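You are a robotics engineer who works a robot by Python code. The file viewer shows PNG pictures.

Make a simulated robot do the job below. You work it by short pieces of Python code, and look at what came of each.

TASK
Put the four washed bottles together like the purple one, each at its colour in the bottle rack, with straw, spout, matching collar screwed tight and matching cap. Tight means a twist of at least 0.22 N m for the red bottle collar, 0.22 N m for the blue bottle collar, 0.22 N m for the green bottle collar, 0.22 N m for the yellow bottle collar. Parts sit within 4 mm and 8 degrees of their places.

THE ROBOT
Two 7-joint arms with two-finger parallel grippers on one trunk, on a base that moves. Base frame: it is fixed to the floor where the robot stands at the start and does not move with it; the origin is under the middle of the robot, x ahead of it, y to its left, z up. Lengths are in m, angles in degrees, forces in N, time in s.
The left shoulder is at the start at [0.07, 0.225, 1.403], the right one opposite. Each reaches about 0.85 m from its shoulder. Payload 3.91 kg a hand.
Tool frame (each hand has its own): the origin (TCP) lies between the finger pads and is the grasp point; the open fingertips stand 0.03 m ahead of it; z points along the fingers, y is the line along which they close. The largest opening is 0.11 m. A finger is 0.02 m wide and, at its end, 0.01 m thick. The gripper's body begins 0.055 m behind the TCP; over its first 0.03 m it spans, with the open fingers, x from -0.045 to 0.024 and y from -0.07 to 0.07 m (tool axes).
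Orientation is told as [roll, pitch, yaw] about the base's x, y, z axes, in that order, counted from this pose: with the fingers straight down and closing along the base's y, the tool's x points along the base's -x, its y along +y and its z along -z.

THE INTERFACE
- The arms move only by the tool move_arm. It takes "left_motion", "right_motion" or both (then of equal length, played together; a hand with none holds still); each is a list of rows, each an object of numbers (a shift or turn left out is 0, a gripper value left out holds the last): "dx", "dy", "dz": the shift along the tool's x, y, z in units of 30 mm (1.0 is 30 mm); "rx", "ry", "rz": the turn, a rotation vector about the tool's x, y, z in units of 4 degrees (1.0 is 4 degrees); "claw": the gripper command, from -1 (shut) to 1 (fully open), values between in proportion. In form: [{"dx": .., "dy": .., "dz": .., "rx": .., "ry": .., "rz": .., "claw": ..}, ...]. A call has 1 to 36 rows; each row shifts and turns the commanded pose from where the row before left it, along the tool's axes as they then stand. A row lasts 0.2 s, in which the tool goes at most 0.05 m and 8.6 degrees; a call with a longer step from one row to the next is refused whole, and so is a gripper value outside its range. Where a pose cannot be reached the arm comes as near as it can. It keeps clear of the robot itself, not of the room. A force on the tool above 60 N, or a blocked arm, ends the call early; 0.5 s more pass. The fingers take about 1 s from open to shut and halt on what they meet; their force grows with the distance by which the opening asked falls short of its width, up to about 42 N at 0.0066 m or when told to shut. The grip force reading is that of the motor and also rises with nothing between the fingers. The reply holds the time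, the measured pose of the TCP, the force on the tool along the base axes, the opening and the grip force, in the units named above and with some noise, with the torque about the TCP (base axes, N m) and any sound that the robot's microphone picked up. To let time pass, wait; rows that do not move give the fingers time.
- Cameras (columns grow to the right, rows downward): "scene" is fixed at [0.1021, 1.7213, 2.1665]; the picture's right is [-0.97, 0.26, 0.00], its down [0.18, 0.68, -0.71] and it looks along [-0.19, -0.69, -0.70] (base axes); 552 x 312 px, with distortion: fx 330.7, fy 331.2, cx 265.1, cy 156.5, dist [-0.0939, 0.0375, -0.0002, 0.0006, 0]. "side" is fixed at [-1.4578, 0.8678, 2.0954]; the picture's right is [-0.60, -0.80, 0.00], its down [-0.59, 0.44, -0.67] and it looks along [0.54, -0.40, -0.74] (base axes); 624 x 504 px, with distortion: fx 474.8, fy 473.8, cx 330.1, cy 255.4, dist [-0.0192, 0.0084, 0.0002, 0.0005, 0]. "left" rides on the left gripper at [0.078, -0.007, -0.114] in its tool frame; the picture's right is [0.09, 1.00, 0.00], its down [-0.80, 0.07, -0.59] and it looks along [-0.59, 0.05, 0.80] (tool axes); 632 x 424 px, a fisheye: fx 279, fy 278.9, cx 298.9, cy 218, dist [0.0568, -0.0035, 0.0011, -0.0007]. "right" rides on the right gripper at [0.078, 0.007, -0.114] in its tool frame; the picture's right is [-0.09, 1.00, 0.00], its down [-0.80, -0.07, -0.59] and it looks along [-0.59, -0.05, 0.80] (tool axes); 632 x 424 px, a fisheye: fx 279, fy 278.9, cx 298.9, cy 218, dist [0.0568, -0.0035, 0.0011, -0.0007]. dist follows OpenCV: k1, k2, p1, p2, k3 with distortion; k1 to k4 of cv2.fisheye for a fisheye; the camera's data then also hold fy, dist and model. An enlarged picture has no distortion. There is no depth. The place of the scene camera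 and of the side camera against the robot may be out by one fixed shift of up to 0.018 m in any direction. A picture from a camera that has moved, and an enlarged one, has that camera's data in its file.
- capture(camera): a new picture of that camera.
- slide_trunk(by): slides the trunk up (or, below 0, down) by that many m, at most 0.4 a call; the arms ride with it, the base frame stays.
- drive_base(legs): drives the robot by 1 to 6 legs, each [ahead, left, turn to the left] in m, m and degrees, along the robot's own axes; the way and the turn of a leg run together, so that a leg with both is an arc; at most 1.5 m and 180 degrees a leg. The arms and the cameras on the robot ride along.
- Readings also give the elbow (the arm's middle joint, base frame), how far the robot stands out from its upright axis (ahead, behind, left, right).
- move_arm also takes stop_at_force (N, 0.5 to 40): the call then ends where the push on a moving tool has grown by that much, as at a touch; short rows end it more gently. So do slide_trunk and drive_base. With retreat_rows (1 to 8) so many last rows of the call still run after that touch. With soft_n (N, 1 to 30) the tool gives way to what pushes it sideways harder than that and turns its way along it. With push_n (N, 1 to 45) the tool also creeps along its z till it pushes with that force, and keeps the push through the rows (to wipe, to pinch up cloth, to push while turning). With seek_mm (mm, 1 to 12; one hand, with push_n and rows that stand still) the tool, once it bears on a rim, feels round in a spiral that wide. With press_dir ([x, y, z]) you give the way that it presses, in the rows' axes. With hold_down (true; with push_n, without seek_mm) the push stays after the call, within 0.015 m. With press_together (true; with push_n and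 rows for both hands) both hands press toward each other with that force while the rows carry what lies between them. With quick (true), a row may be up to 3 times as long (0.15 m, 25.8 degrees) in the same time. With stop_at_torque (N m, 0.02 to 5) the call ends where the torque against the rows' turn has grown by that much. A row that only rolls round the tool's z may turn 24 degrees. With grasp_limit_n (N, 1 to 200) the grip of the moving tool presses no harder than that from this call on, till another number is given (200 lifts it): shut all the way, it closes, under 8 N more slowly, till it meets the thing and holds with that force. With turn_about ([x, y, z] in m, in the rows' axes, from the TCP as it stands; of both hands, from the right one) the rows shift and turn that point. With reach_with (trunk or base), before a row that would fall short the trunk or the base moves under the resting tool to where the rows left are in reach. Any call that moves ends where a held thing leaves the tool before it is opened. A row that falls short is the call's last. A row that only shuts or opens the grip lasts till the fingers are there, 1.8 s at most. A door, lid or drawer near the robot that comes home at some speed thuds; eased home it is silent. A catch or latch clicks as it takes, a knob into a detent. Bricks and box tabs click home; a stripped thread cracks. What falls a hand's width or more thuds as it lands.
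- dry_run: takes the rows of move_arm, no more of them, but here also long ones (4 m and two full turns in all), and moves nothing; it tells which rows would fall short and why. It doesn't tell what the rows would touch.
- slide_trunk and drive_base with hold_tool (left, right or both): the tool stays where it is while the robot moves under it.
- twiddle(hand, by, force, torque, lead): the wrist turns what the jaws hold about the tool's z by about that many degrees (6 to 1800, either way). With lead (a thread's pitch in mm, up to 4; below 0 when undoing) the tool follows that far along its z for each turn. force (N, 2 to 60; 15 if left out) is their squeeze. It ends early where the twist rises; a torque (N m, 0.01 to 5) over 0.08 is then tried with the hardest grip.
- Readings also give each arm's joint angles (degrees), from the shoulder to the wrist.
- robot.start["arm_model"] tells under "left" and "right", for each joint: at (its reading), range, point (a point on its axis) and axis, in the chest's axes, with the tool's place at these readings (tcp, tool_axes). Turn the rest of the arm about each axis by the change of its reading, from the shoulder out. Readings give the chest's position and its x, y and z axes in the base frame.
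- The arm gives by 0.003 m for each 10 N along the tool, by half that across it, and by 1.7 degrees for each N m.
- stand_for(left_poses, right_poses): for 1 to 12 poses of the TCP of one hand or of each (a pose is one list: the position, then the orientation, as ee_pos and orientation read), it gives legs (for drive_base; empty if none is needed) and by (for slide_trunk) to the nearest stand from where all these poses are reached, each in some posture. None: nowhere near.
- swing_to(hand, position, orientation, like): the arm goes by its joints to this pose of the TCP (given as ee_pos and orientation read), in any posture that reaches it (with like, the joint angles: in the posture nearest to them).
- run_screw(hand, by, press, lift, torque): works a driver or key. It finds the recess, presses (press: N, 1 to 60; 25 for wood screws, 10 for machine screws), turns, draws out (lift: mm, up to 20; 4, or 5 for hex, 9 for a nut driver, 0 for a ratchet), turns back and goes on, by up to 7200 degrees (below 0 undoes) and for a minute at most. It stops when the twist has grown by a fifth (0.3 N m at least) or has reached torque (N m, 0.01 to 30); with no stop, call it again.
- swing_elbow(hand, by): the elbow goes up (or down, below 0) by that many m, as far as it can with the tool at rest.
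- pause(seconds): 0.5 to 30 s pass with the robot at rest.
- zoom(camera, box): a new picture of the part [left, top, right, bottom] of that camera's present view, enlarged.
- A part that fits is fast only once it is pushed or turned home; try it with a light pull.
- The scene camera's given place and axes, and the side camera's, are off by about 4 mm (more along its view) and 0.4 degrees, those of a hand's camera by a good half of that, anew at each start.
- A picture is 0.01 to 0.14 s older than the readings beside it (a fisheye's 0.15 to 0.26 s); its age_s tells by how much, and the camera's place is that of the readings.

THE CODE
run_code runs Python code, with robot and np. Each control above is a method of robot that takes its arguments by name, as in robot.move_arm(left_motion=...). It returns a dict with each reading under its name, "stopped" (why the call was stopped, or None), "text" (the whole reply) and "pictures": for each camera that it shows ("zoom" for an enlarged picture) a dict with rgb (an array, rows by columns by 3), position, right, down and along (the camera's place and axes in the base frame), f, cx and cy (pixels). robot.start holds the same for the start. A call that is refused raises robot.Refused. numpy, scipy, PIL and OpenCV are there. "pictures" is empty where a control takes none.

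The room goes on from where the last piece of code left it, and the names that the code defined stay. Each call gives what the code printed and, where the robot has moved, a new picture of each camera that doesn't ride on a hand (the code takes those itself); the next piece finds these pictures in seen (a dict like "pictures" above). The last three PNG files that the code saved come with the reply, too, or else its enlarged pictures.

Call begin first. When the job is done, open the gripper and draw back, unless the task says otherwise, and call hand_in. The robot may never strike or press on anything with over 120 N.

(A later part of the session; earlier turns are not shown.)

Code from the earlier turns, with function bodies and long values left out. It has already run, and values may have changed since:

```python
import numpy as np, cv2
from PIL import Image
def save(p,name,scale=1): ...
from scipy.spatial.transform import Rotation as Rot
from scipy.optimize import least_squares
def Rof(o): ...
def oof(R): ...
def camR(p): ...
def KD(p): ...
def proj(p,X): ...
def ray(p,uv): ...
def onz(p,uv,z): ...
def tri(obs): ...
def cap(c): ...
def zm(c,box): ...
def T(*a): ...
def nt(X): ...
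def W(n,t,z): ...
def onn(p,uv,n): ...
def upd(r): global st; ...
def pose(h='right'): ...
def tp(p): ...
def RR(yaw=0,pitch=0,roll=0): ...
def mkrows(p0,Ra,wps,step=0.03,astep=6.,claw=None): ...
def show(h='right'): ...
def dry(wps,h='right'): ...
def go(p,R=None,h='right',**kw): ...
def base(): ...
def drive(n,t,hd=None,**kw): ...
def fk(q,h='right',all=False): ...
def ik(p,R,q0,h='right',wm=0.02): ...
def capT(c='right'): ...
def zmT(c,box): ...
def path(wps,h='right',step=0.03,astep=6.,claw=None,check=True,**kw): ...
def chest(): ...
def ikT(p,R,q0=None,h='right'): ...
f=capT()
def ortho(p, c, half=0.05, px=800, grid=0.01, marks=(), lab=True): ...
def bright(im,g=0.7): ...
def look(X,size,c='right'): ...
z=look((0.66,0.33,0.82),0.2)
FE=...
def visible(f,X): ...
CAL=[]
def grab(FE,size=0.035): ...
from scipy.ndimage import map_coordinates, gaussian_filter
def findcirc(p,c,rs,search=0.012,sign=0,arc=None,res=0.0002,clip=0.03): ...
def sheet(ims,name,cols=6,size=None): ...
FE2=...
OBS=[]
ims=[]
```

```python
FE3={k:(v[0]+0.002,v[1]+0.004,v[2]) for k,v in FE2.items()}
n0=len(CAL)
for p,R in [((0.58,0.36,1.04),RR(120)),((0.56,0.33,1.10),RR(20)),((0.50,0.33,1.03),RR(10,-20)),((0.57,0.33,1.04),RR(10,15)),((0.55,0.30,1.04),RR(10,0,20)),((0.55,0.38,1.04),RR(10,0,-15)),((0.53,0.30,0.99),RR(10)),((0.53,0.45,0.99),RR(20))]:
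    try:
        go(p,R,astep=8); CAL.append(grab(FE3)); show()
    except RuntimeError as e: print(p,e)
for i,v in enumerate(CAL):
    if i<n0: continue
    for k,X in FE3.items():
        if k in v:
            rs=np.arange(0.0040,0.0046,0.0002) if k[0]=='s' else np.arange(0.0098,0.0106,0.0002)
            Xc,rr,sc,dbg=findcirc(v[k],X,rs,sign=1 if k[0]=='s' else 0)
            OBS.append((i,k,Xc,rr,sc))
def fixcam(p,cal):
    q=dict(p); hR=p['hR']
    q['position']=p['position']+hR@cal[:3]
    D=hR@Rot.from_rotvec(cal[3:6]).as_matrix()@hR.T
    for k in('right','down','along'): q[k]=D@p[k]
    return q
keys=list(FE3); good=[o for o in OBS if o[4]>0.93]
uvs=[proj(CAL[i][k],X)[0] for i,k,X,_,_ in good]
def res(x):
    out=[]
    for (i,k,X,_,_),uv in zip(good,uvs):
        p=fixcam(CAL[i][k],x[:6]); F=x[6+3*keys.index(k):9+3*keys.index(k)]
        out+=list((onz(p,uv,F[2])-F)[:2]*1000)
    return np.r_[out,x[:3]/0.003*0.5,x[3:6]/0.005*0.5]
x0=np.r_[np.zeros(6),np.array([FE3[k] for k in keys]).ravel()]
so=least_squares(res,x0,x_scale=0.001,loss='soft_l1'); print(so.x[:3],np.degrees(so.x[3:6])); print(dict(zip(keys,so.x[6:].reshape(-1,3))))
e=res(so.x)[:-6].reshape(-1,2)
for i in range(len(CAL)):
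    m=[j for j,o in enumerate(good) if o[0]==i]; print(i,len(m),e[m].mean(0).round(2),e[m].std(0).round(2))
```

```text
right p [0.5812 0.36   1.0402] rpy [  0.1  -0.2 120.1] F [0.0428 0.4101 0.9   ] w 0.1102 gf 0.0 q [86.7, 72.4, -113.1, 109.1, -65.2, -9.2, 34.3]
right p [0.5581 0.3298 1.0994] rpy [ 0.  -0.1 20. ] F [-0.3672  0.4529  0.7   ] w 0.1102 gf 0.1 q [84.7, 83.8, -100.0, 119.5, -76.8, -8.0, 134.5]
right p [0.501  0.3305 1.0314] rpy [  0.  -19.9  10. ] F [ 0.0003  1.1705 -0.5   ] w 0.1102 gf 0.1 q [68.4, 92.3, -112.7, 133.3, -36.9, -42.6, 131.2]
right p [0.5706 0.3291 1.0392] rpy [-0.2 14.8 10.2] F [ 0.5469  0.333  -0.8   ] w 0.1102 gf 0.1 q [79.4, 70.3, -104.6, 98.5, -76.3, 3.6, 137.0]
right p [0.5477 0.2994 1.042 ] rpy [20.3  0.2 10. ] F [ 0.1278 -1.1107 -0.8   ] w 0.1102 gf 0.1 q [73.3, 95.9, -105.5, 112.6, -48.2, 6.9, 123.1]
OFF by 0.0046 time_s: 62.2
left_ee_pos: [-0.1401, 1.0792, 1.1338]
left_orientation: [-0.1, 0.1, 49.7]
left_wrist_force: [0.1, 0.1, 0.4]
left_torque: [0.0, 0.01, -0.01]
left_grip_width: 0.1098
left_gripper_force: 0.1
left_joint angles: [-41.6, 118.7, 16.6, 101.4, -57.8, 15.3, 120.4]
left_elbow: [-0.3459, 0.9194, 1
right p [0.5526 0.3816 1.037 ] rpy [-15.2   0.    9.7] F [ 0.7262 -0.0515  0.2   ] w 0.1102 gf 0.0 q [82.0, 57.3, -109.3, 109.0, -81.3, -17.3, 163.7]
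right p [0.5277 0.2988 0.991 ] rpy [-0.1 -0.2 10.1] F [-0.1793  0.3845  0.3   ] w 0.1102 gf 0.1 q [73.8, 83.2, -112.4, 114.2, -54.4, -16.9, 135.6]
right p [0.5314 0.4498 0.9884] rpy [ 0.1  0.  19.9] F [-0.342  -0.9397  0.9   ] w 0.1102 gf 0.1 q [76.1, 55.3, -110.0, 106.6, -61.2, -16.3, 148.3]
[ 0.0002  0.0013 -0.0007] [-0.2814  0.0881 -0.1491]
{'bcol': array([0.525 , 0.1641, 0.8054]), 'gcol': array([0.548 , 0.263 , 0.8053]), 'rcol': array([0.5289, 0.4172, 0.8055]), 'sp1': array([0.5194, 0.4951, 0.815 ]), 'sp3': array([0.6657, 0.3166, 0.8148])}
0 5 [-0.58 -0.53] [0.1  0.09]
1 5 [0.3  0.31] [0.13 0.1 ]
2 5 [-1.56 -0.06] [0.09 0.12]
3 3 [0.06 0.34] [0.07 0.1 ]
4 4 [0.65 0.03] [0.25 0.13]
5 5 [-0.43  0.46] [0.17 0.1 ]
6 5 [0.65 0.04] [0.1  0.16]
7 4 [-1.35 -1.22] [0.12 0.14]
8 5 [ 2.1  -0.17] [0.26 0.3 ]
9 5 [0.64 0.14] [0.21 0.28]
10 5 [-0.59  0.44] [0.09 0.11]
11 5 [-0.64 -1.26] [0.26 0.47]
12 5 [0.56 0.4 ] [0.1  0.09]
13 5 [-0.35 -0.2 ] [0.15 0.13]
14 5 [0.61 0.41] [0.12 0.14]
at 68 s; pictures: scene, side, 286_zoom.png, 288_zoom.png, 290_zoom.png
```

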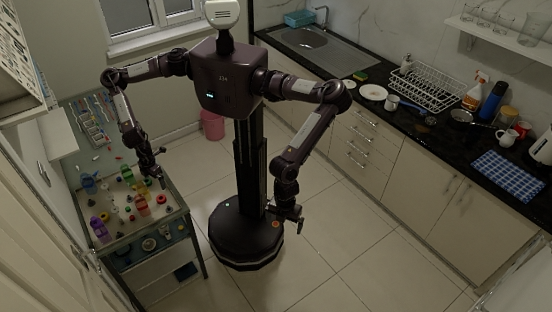

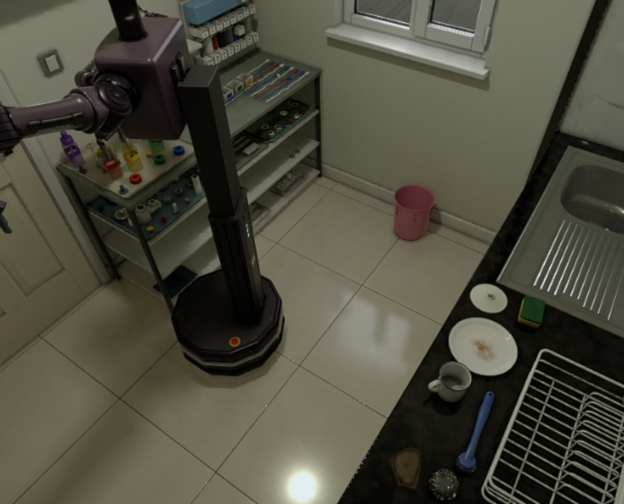

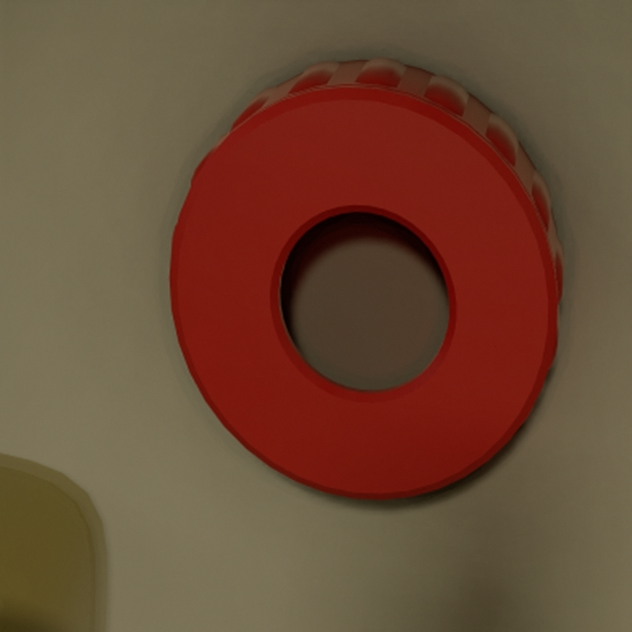

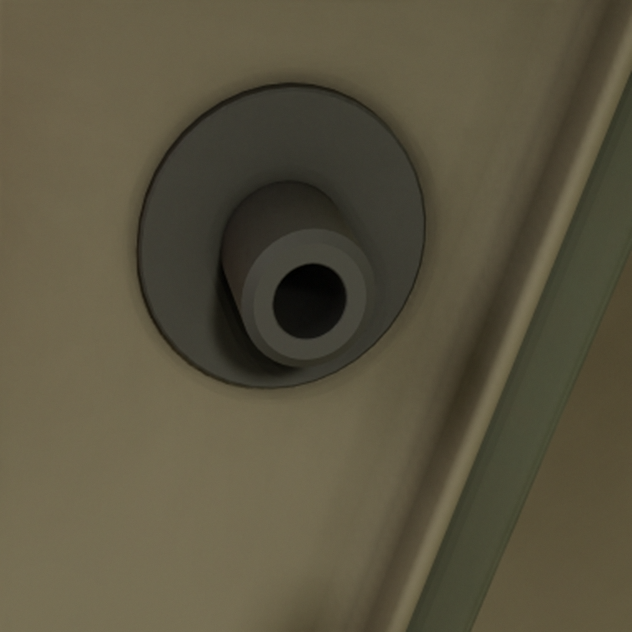

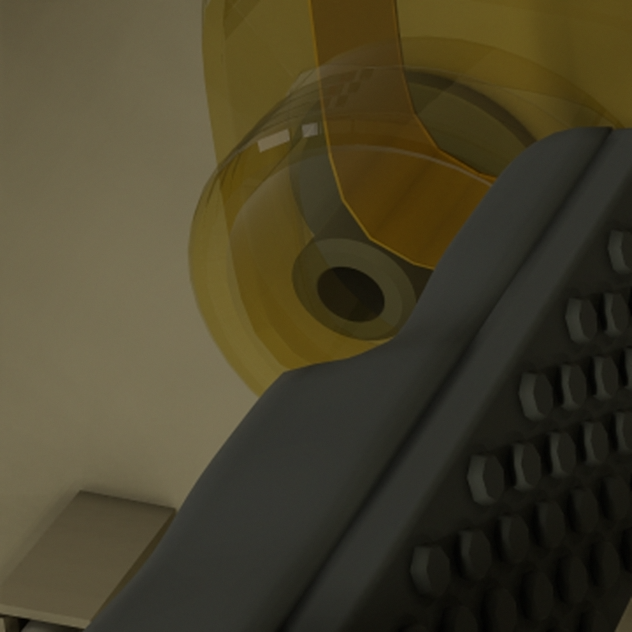

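```python
def fixpose(p,d):
    q=dict(p); D=Rot.from_rotvec(d[3:6]).as_matrix()
    q['position']=p['hp']+d[:3]+D@(p['position']-p['hp'])
    for k in('right','down','along'): q[k]=D@p[k]
    return q
nv=len(CAL)
def res2(x):
    out=[]; V=x[21:].reshape(-1,6)
    for (i,k,X,_,_),uv in zip(good,uvs):
        p=fixpose(fixcam(CAL[i][k],x[:6]),V[i]); F=x[6+3*keys.index(k):9+3*keys.index(k)]
        out+=list((onz(p,uv,F[2])-F)[:2]/0.00008)
    return np.r_[out,x[:3]/0.003,x[3:6]/0.005,(V/np.array([.0005]*3+[.0018]*3)).ravel()]
so2=least_squares(res2,np.r_[so.x,np.zeros(6*nv)],x_scale=0.001)
C=np.linalg.inv(so2.jac.T@so2.jac); sd=np.sqrt(np.diag(C))
print(so2.x[:3],np.degrees(so2.x[3:6]),sd[:3],np.degrees(sd[3:6])); print(dict(zip(keys,so2.x[6:21].reshape(-1,3))),sd[6:9])
V=so2.x[21:].reshape(-1,6);print(V[:,:3].std(0),np.degrees(V[:,3:].std(0)), res2(so2.x)[:2*len(good)].std())
CALR=so2.x[:6].copy()
def capT(c='right'):
    p=tp(cap(c)); p['cam']=c
    if c in('left','right'): p['hp'],p['hR']=pose(c)
    return fixcam(p,CALR) if c=='right' else p
def zmT(c,box):
    p=tp(zm(c,box)); p['cam']=c
    if c in('left','right'): p['hp'],p['hR']=pose(c)
    return fixcam(p,CALR) if c=='right' else p
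path([((0.55,0.45,1.04),RR(20)),((0.66,0.46,1.04),RR(0,-25))]); upd(robot.pause(seconds=0.6)); show()
f=capT(); save(f,'a.png',2)
zp=look((0.84,0.48,0.88),0.1); Image.fromarray(bright(zp['rgb'])).resize((1264,1264),Image.LANCZOS).save('b.png')
zq=look((0.745,0.435,0.86),0.07); Image.fromarray(bright(zq['rgb'])).resize((1264,1264),Image.LANCZOS).save('c.png')
```

```text
[ 0.0004  0.0023 -0.0006] [-0.1679  0.0741  0.056 ] [0.0004 0.0003 0.0011] [0.0436 0.0484 0.1256]
{'bcol': array([0.5242, 0.1641, 0.8055]), 'gcol': array([0.5476, 0.2629, 0.8051]), 'rcol': array([0.529 , 0.4173, 0.805 ]), 'sp1': array([0.5198, 0.4953, 0.8145]), 'sp3': array([0.6656, 0.3162, 0.8144])} [0.0005 0.0006 0.001 ]
[0.0005 0.0004 0.0005] [0.043  0.0934 0.0554] 0.5739168661594881
right p [0.6603 0.4603 1.0406] rpy [ -0.1 -24.8   0.3] F [-0.2736 -0.7518  0.5   ] w 0.1102 gf 0.0 q [78.6, 56.0, -105.5, 101.7, -58.3, -34.9, 160.3]
at 71 s; pictures: scene, side, a.png, b.png, c.png
```

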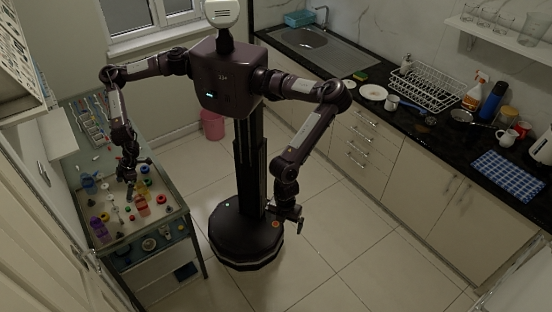

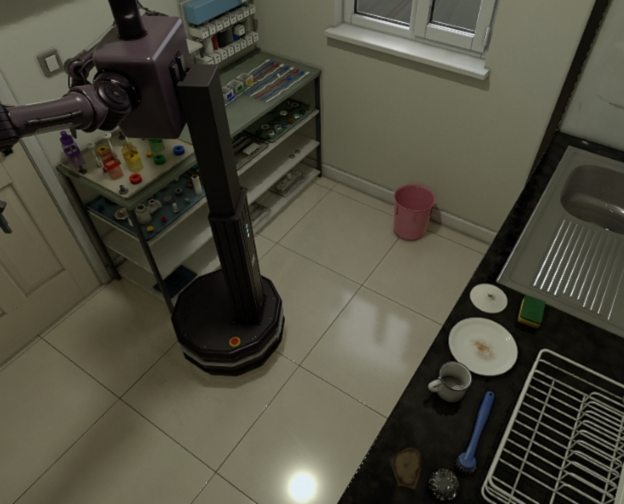

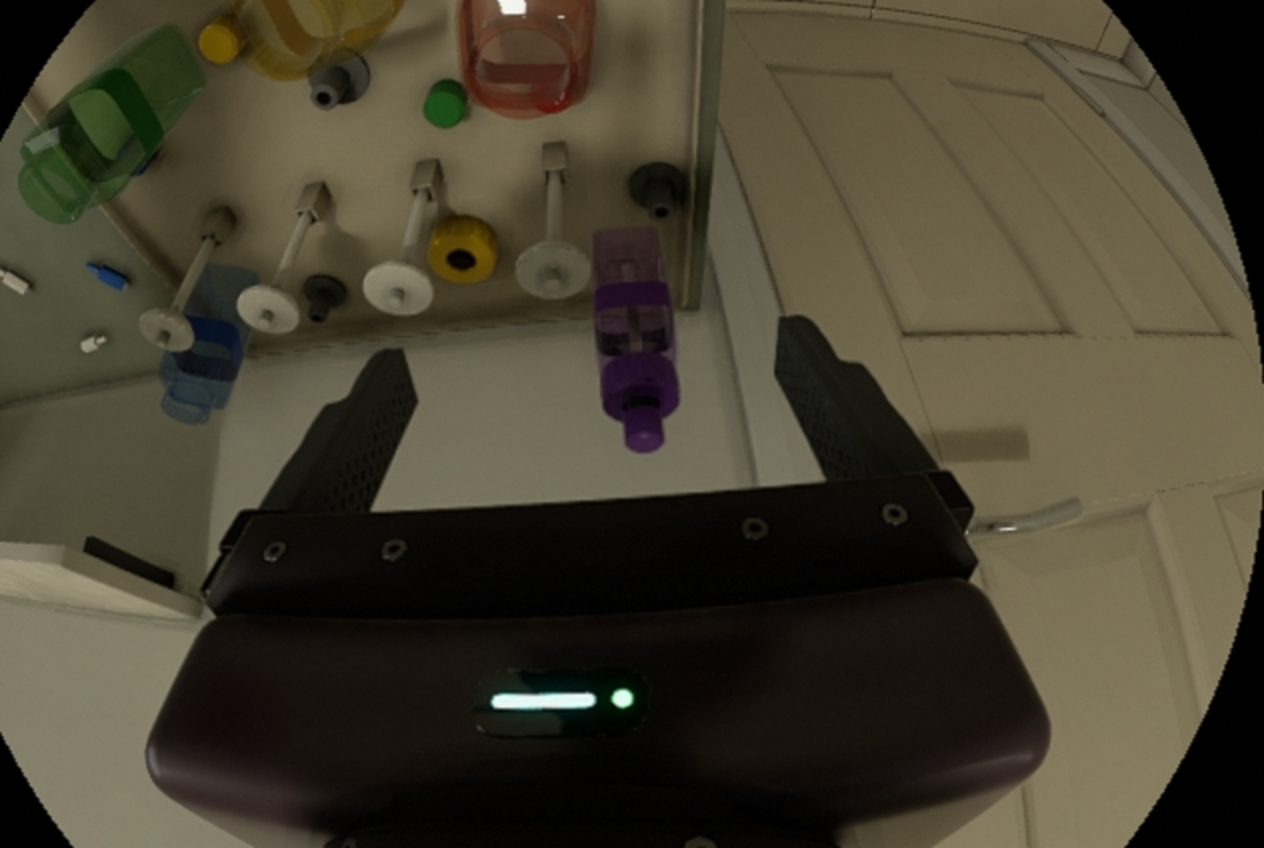

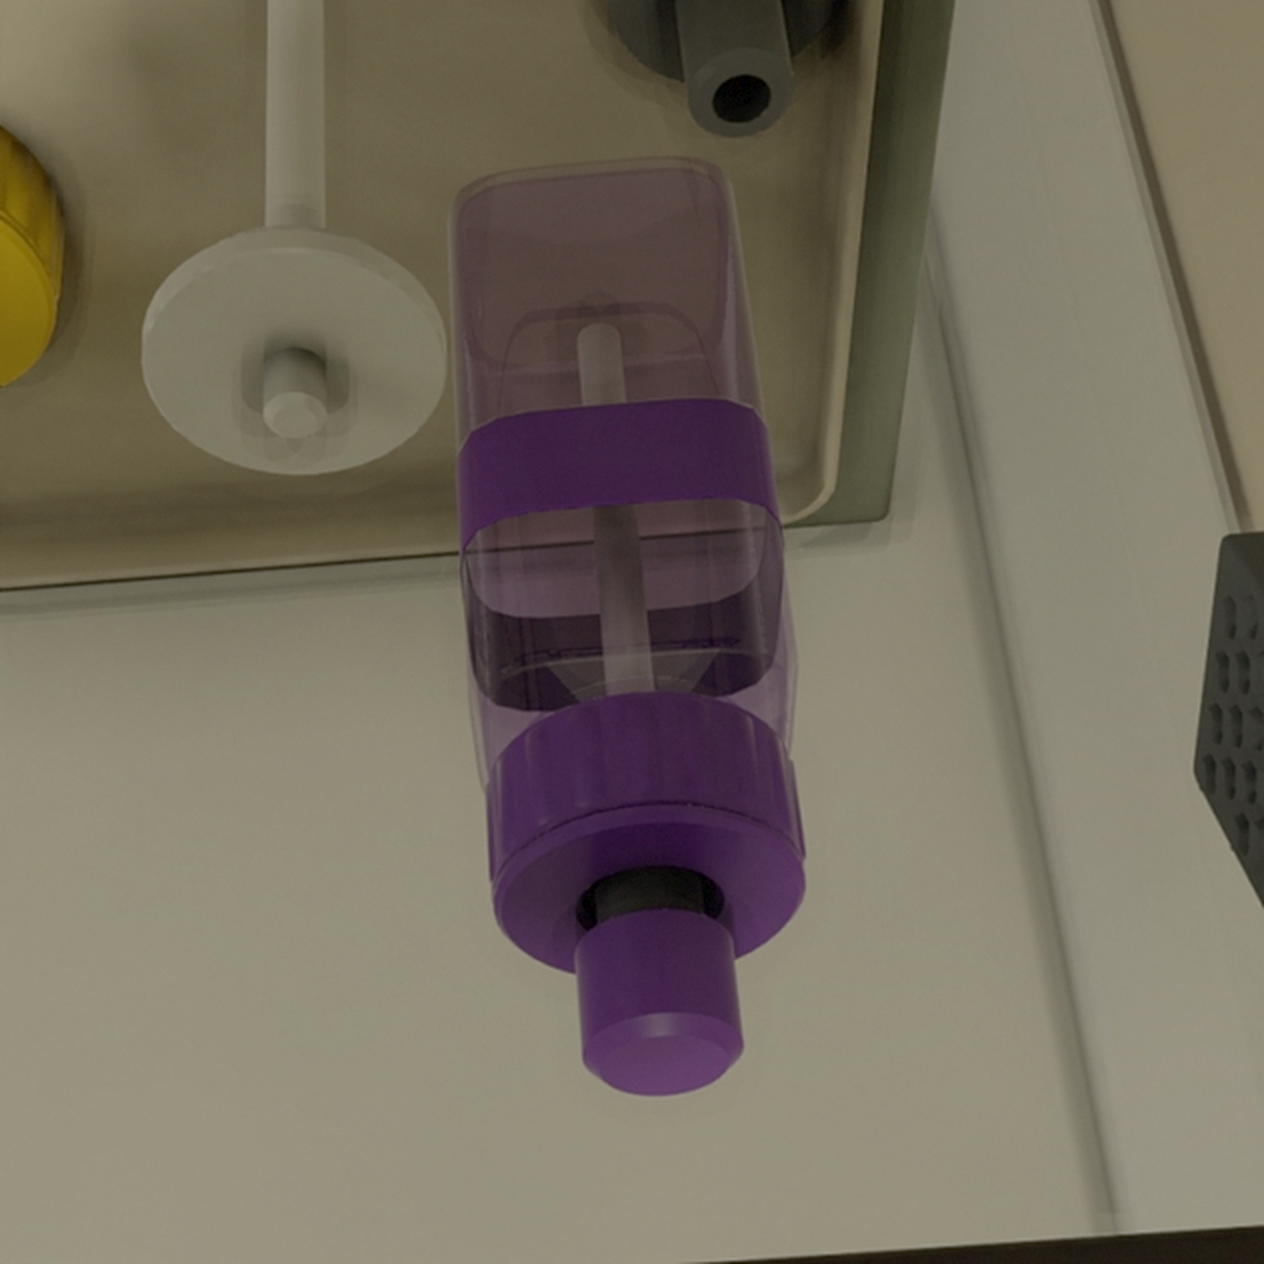

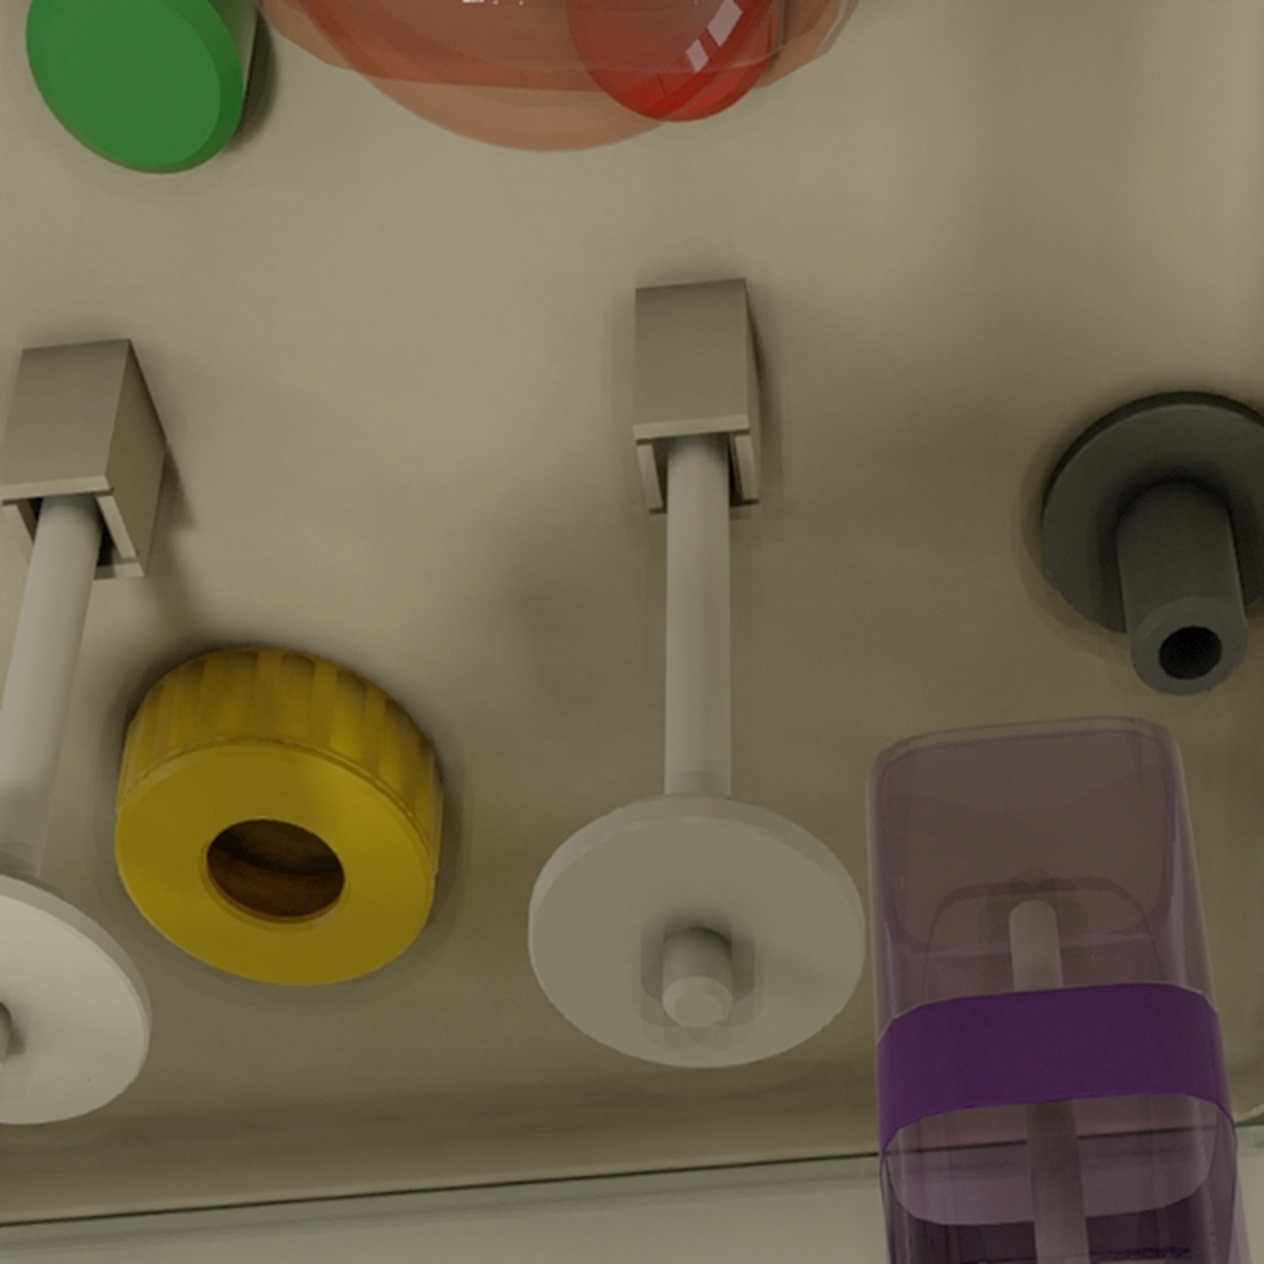

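```python
FB={'st1':(0.742,0.18,0.90),'st2':(0.742,0.265,0.90),'st3':(0.742,0.35,0.90),'st4':(0.742,0.435,0.90),'pcap':(0.84,0.48,0.93),'bneck':(0.815,0.14,0.90),'ycol':(0.81,0.37,0.80),'sp2':(0.78,0.505,0.805),'sp4':(0.84,0.225,0.805),'bcap':(0.68,0.165,0.8),'rcap':(0.69,0.44,0.8),'gcap':(0.69,0.375,0.8),'ycap':(0.615,0.26,0.8),'gneck':(0.617,0.207,0.90),'yneck':(0.592,0.357,0.90),'rneck':(0.627,0.44,0.90)}
VB=[grab(FB,0.045)]
for p,R in [((0.66,0.33,1.04),RR(0,-25)),((0.65,0.19,1.04),RR(0,-25)),((0.69,0.25,1.03),RR(0,0)),((0.69,0.42,1.03),RR(10,0))]:
    go(p,R); VB.append(grab(FB,0.045)); print(list(VB[-1]))
save(VB[2]['full'],'a.png',2);save(VB[3]['full'],'b.png',2)
ims=[]
for k in ['st1','st2','st3','st4','pcap','bneck','gneck','yneck','rneck']:
    for i,v in enumerate(VB):
        im=bright(ortho(v[k],FB[k],0.035,200)) if k in v else np.zeros((200,200,3),np.uint8)
        cv2.putText(im,f'{i}{k}',(5,20),0,0.6,(255,255,255),1); ims.append(im)
sheet(ims,'c.png',5)
```

```text
['full', 'st1', 'st2', 'st3', 'st4', 'pcap', 'bneck', 'ycol', 'sp2', 'sp4', 'bcap', 'rcap', 'gcap', 'gneck', 'rneck']
['full', 'st1', 'st2', 'st3', 'st4', 'pcap', 'bneck', 'ycol', 'sp2', 'sp4', 'bcap', 'rcap', 'gcap', 'gneck']
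['full', 'st1', 'st2', 'st3', 'st4', 'ycol', 'sp2', 'sp4', 'bcap', 'rcap', 'gcap', 'ycap', 'gneck', 'yneck', 'rneck']
['full', 'st1', 'st2', 'st3', 'st4', 'bneck', 'ycol', 'sp2', 'sp4', 'bcap', 'rcap', 'gcap', 'ycap', 'gneck', 'rneck']
at 81 s; pictures: scene, side, a.png, b.png, c.png
```

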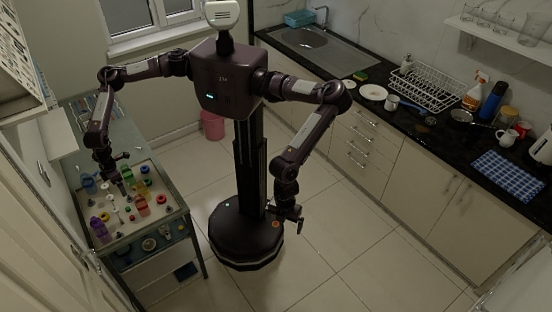

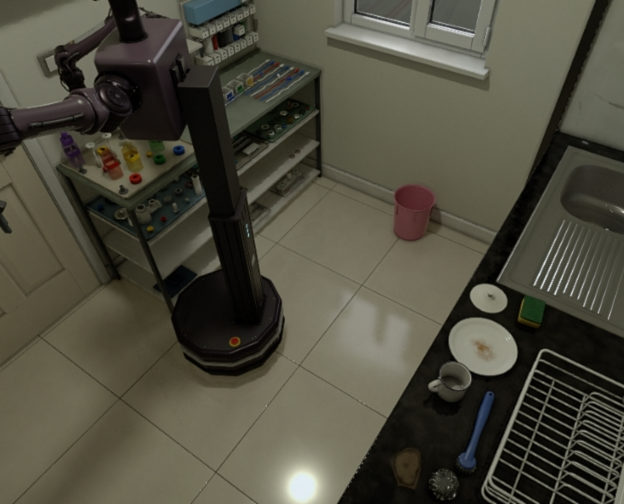

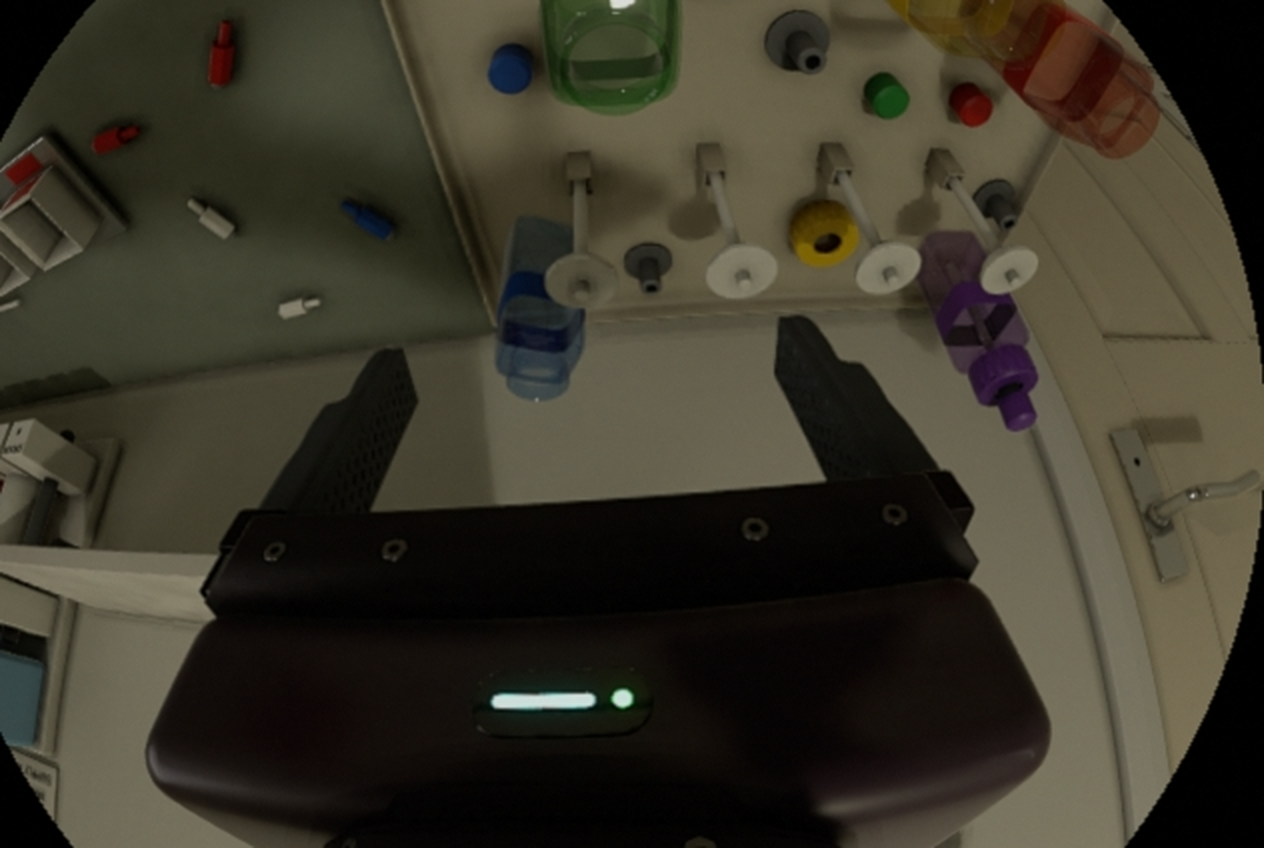

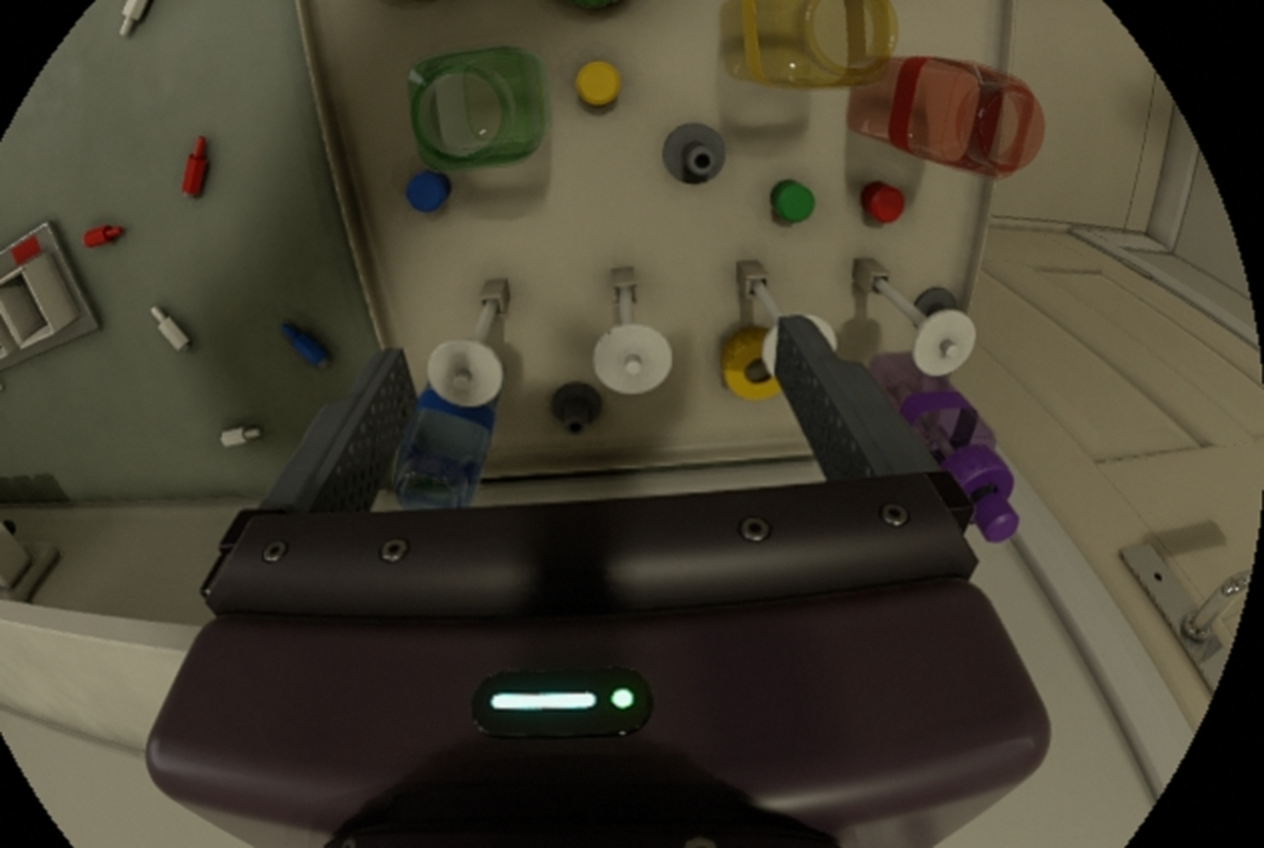

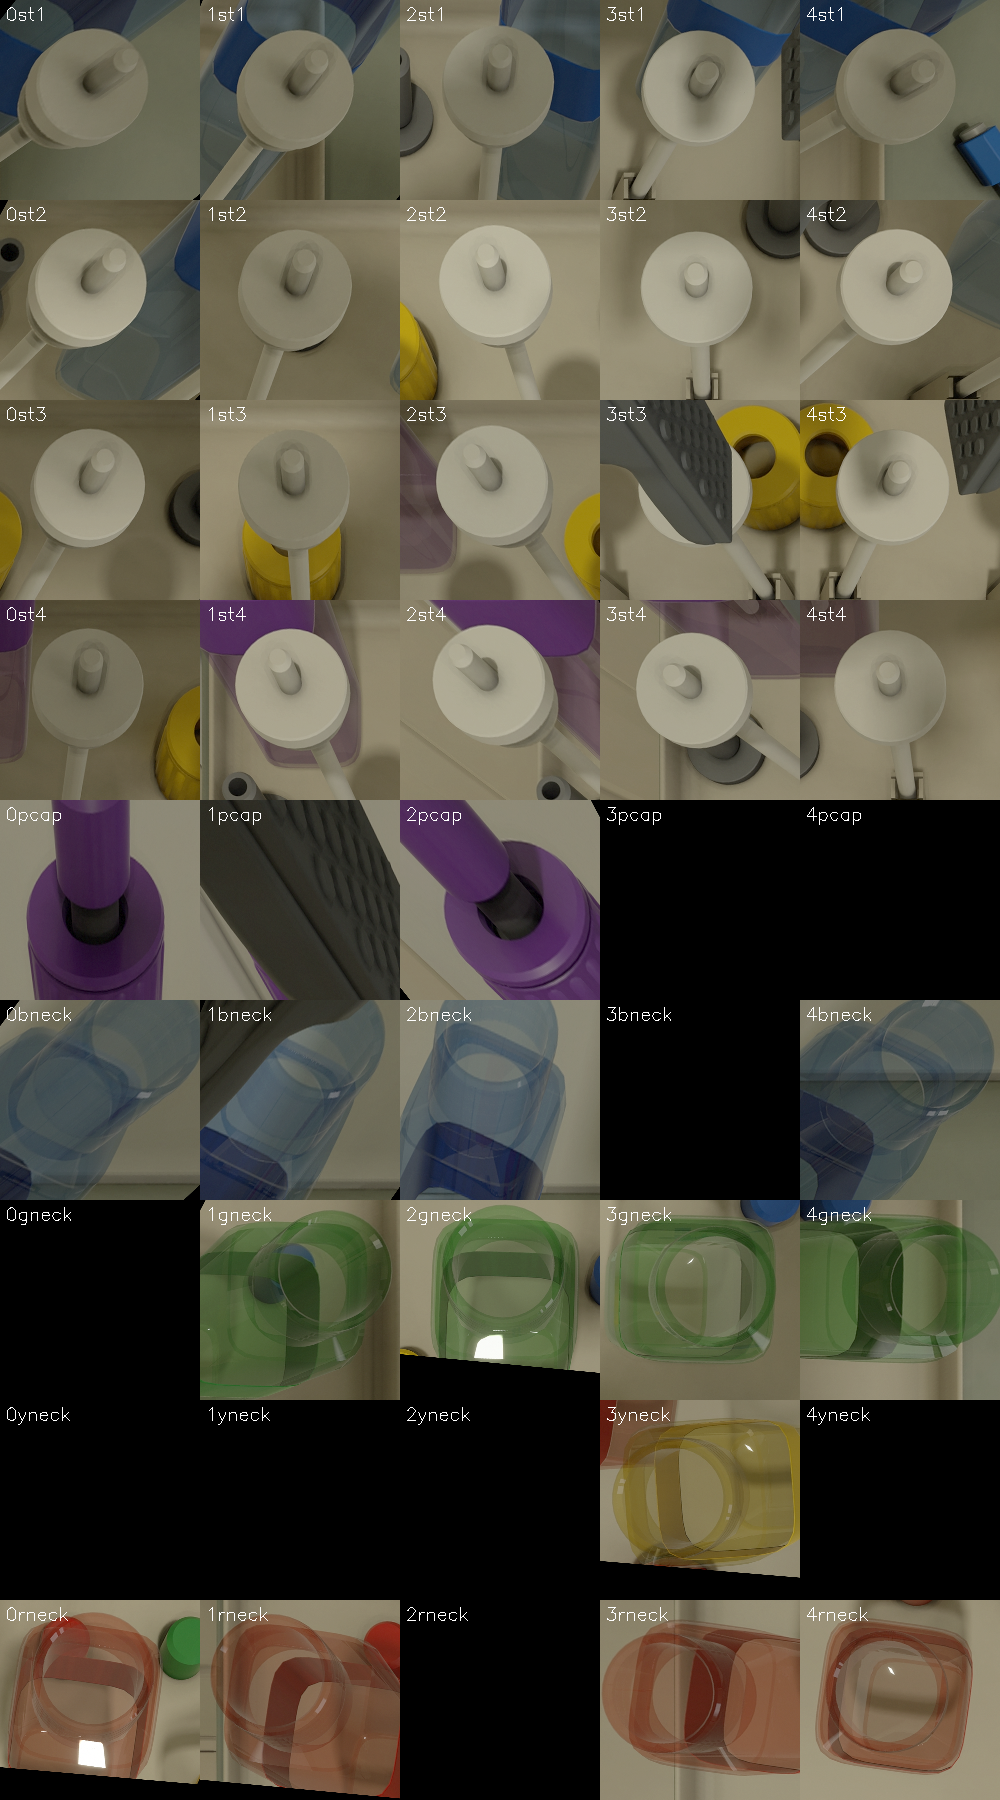

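```python
def multi(views,k,c,rs,search=0.008,thr=0.85,**kw):
    obs=[]
    for v in views:
        if k in v:
            X,r_,sc,_=findcirc(v[k],c,rs,search,**kw)
            if sc>thr: obs.append((v[k],proj(v[k],X)[0],r_))
    X,e=tri([(o[0],o[1]) for o in obs]); print(k,X,e,np.array([o[2] for o in obs])); return X
POS={}
for k in ['st1','st2','st3','st4']:
    POS[k]=multi(VB,k,np.array(FB[k])+[0.003,0.001,0.001],np.arange(0.0186,0.0198,0.0002),thr=0.75)
for k in ['sp2','sp4']:
    POS[k]=multi(VB,k,(FB[k][0],FB[k][1],0.8145),[0.0044,0.0046],0.015,sign=1)
POS['ycol']=multi(VB,'ycol',(0.812,0.37,0.8052),[0.0106,0.0108],0.015)
def elev(p,c,half=(0.03,0.03),px=600,g=0.7):
    c=np.array(c,float); d=c-p['position']; d[2]=0; d/=np.linalg.norm(d); rt=np.array([d[1],-d[0],0])
    s=2*half[1]/px; H=int(2*half[0]/s); u,v=np.meshgrid(np.arange(px),np.arange(H))
    X=c+((u+.5)*s-half[1])[...,None]*rt+(half[0]-(v+.5)*s)[...,None]*np.array([0,0,1.])
    X=X.reshape(-1,3); cc=(X-p['position'])@camR(p).T; uv=(cc[:,:2]/cc[:,2:]*p['f']+[p['cx'],p['cy']]).reshape(H,px,2).astype(np.float32)
    im=bright(cv2.remap(p['rgb'],uv[...,0],uv[...,1],cv2.INTER_CUBIC),g)
    for z_ in np.arange(np.ceil((c[2]-half[0])/0.005)*0.005,c[2]+half[0],0.005):
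        y=int((c[2]+half[0]-z_)/s); cv2.line(im,(0,y),(12,y),(255,255,0),1); cv2.line(im,(px//2-4,y),(px//2+4,y),(255,255,0),1); cv2.putText(im,f'{z_:.3f}',(14,y+4),0,0.4,(255,255,0),1)
    for x_ in np.arange(-0.05,0.051,0.005):
        x=int((x_+half[1])/s); cv2.line(im,(x,H-10),(x,H),(255,255,0),1); cv2.putText(im,f'{x_*1000:.0f}',(x-8,H-14),0,0.35,(255,255,0),1)
    return im
def wire(p,circles,scale=2,g=0.7):
    im=cv2.resize(bright(p['rgb'],g),None,fx=scale,fy=scale,interpolation=cv2.INTER_CUBIC)
    a=np.linspace(0,2*np.pi,60,endpoint=False)
    for c,r_ in circles:
        X=np.array(c)+np.c_[r_*np.cos(a),r_*np.sin(a),0*a]
        for u in (proj(p,X)+.5)*scale: cv2.circle(im,(int(u[0]),int(u[1])),1,(0,255,255),-1)
    return im
sheet([elev(VB[0]['st1'],POS['st1'],(0.03,0.03)),elev(VB[2]['st4'],POS['st4'],(0.03,0.03)),elev(VB[2]['sp2'],POS['sp2']-[0,0,0.015],(0.03,0.03)),elev(VB[0]['sp4'],POS['sp4']-[0,0,0.015],(0.03,0.03))],'a.png',2)
```

```text
st1 [0.7482 0.1798 0.8988] [0.0012 0.0004 0.0007 0.0007] [0.0194 0.019  0.0195 0.0195]
st2 [0.7477 0.2665 0.8997] [0.0012 0.0004 0.0008 0.001  0.0006] [0.0194 0.019  0.0195 0.0194 0.0195]
st3 [0.7479 0.3528 0.8998] [0.0006 0.0006 0.0007] [0.0194 0.0195 0.0195]
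st4 [0.7473 0.4385 0.9   ] [0.0009 0.0003 0.0009 0.0011 0.0004] [0.019  0.0195 0.0196 0.0194 0.0195]
sp2 [0.7818 0.5051 0.8144] [0.0003 0.0003 0.0007 0.0007] [0.0045 0.0045 0.0045 0.0045]
sp4 [0.8475 0.2247 0.8131] [0.0005 0.0008 0.0011] [0.0045 0.0045 0.0045]
ycol [0.8152 0.36   0.8049] [0.0007 0.001  0.0009 0.0006] [0.0109 0.011  0.0109 0.0105]
at 81 s; pictures: a.png
```

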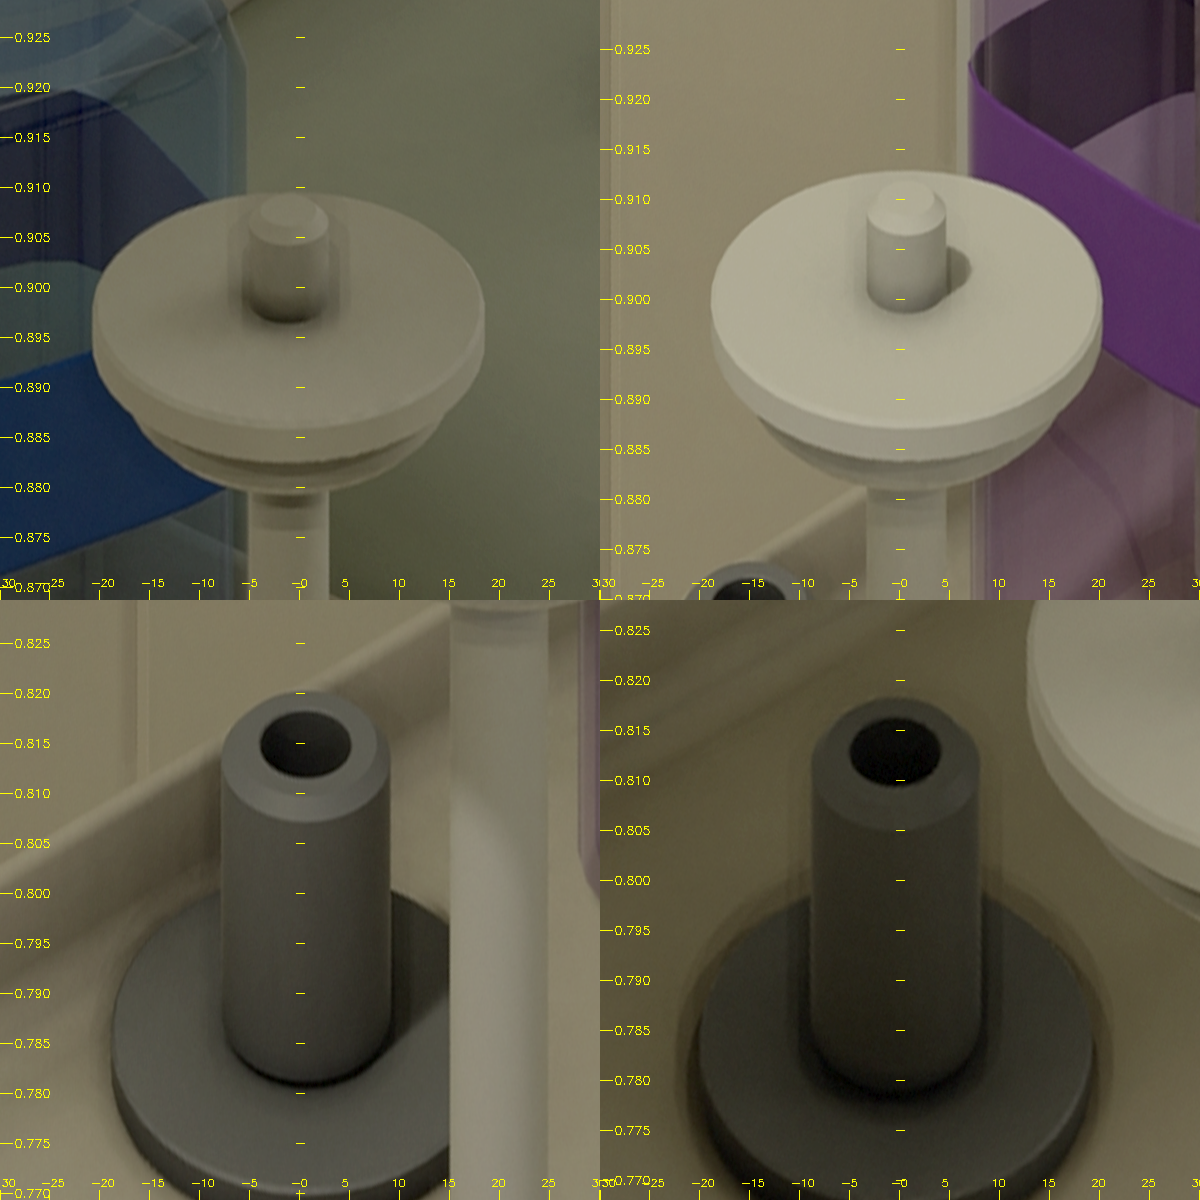

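```python
# purple axis from cap top circle in two views
ims=[]
for i in (0,2):
    X,r_,sc,dbg=findcirc(VB[i]['pcap'],(0.845,0.48,0.965),np.arange(0.009,0.0102,0.0002),0.02); print(X,r_,sc); ims.append(dbg)
for k in ['bcap','rcap','gcap','ycap']:
    POS[k]=multi(VB,k,(FB[k][0],FB[k][1],0.803),np.arange(0.009,0.0100,0.0002),0.015,thr=0.5)
for i,k in [(2,'gneck'),(3,'gneck'),(1,'gneck'),(4,'gneck'),(4,'rneck'),(3,'rneck'),(0,'rneck'),(1,'rneck'),(3,'yneck'),(2,'bneck')]:
    X,r_,sc,dbg=findcirc(VB[i][k],(FB[k][0]+.005,FB[k][1],0.918),np.arange(0.019,0.0206,0.0002),0.012,clip=0.01); print(i,k,X,r_,sc); ims.append(dbg)
sheet(ims,'a.png',4)
sheet([cv2.resize(bright(VB[i][k]['rgb']),(632,632)) for i,k in [(0,'pcap'),(2,'pcap'),(2,'bneck'),(4,'gneck')]],'b.png',2)
```

```text
[0.8246 0.4822 0.965 ] 0.010447779041211592 0.24535212664337072
[0.8244 0.4644 0.965 ] 0.009325689452969082 0.6268076197939018
bcap [0.6706 0.1536 0.8012] [0.0037 0.0046 0.0047 0.0037 0.0095] [0.0099 0.0096 0.01   0.0096 0.0093]
rcap [0.6954 0.4418 0.8054] [0.0005 0.0002 0.0008 0.0009 0.001 ] [0.0098 0.01   0.01   0.01   0.01  ]
gcap [0.6963 0.3785 0.8036] [0.0011 0.0002 0.0009 0.0011 0.0006] [0.01 0.01 0.01 0.01 0.01]
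ycap [0.6184 0.2603 0.8025] [0.0015 0.0009 0.0007] [0.01 0.01 0.01]
2 gneck [0.6213 0.2053 0.918 ] 0.019026107892695966 0.9673122777259869
3 gneck [0.6208 0.2057 0.918 ] 0.019459110118496478 0.9964563338474112
1 gneck [0.6197 0.2085 0.918 ] 0.019383828161723664 0.9741891244591255
4 gneck [0.6212 0.2085 0.918 ] 0.019556141642743854 0.9863486610280386
4 rneck [0.6286 0.4427 0.918 ] 0.0195509678994567 0.9990003316916358
3 rneck [0.6281 0.439  0.918 ] 0.019458914436267037 0.9988759780698254
0 rneck [0.629  0.4444 0.918 ] 0.018867936184586893 0.9795234245441626
1 rneck [0.6275 0.4405 0.918 ] 0.01942072260723768 0.9970354781778938
3 yneck [0.5938 0.3587 0.918 ] 0.019481042339654406 0.9990968064487714
2 bneck [0.8132 0.146  0.918 ] 0.019684284368556713 0.9775445526776418
at 81 s; pictures: a.png, b.png
```

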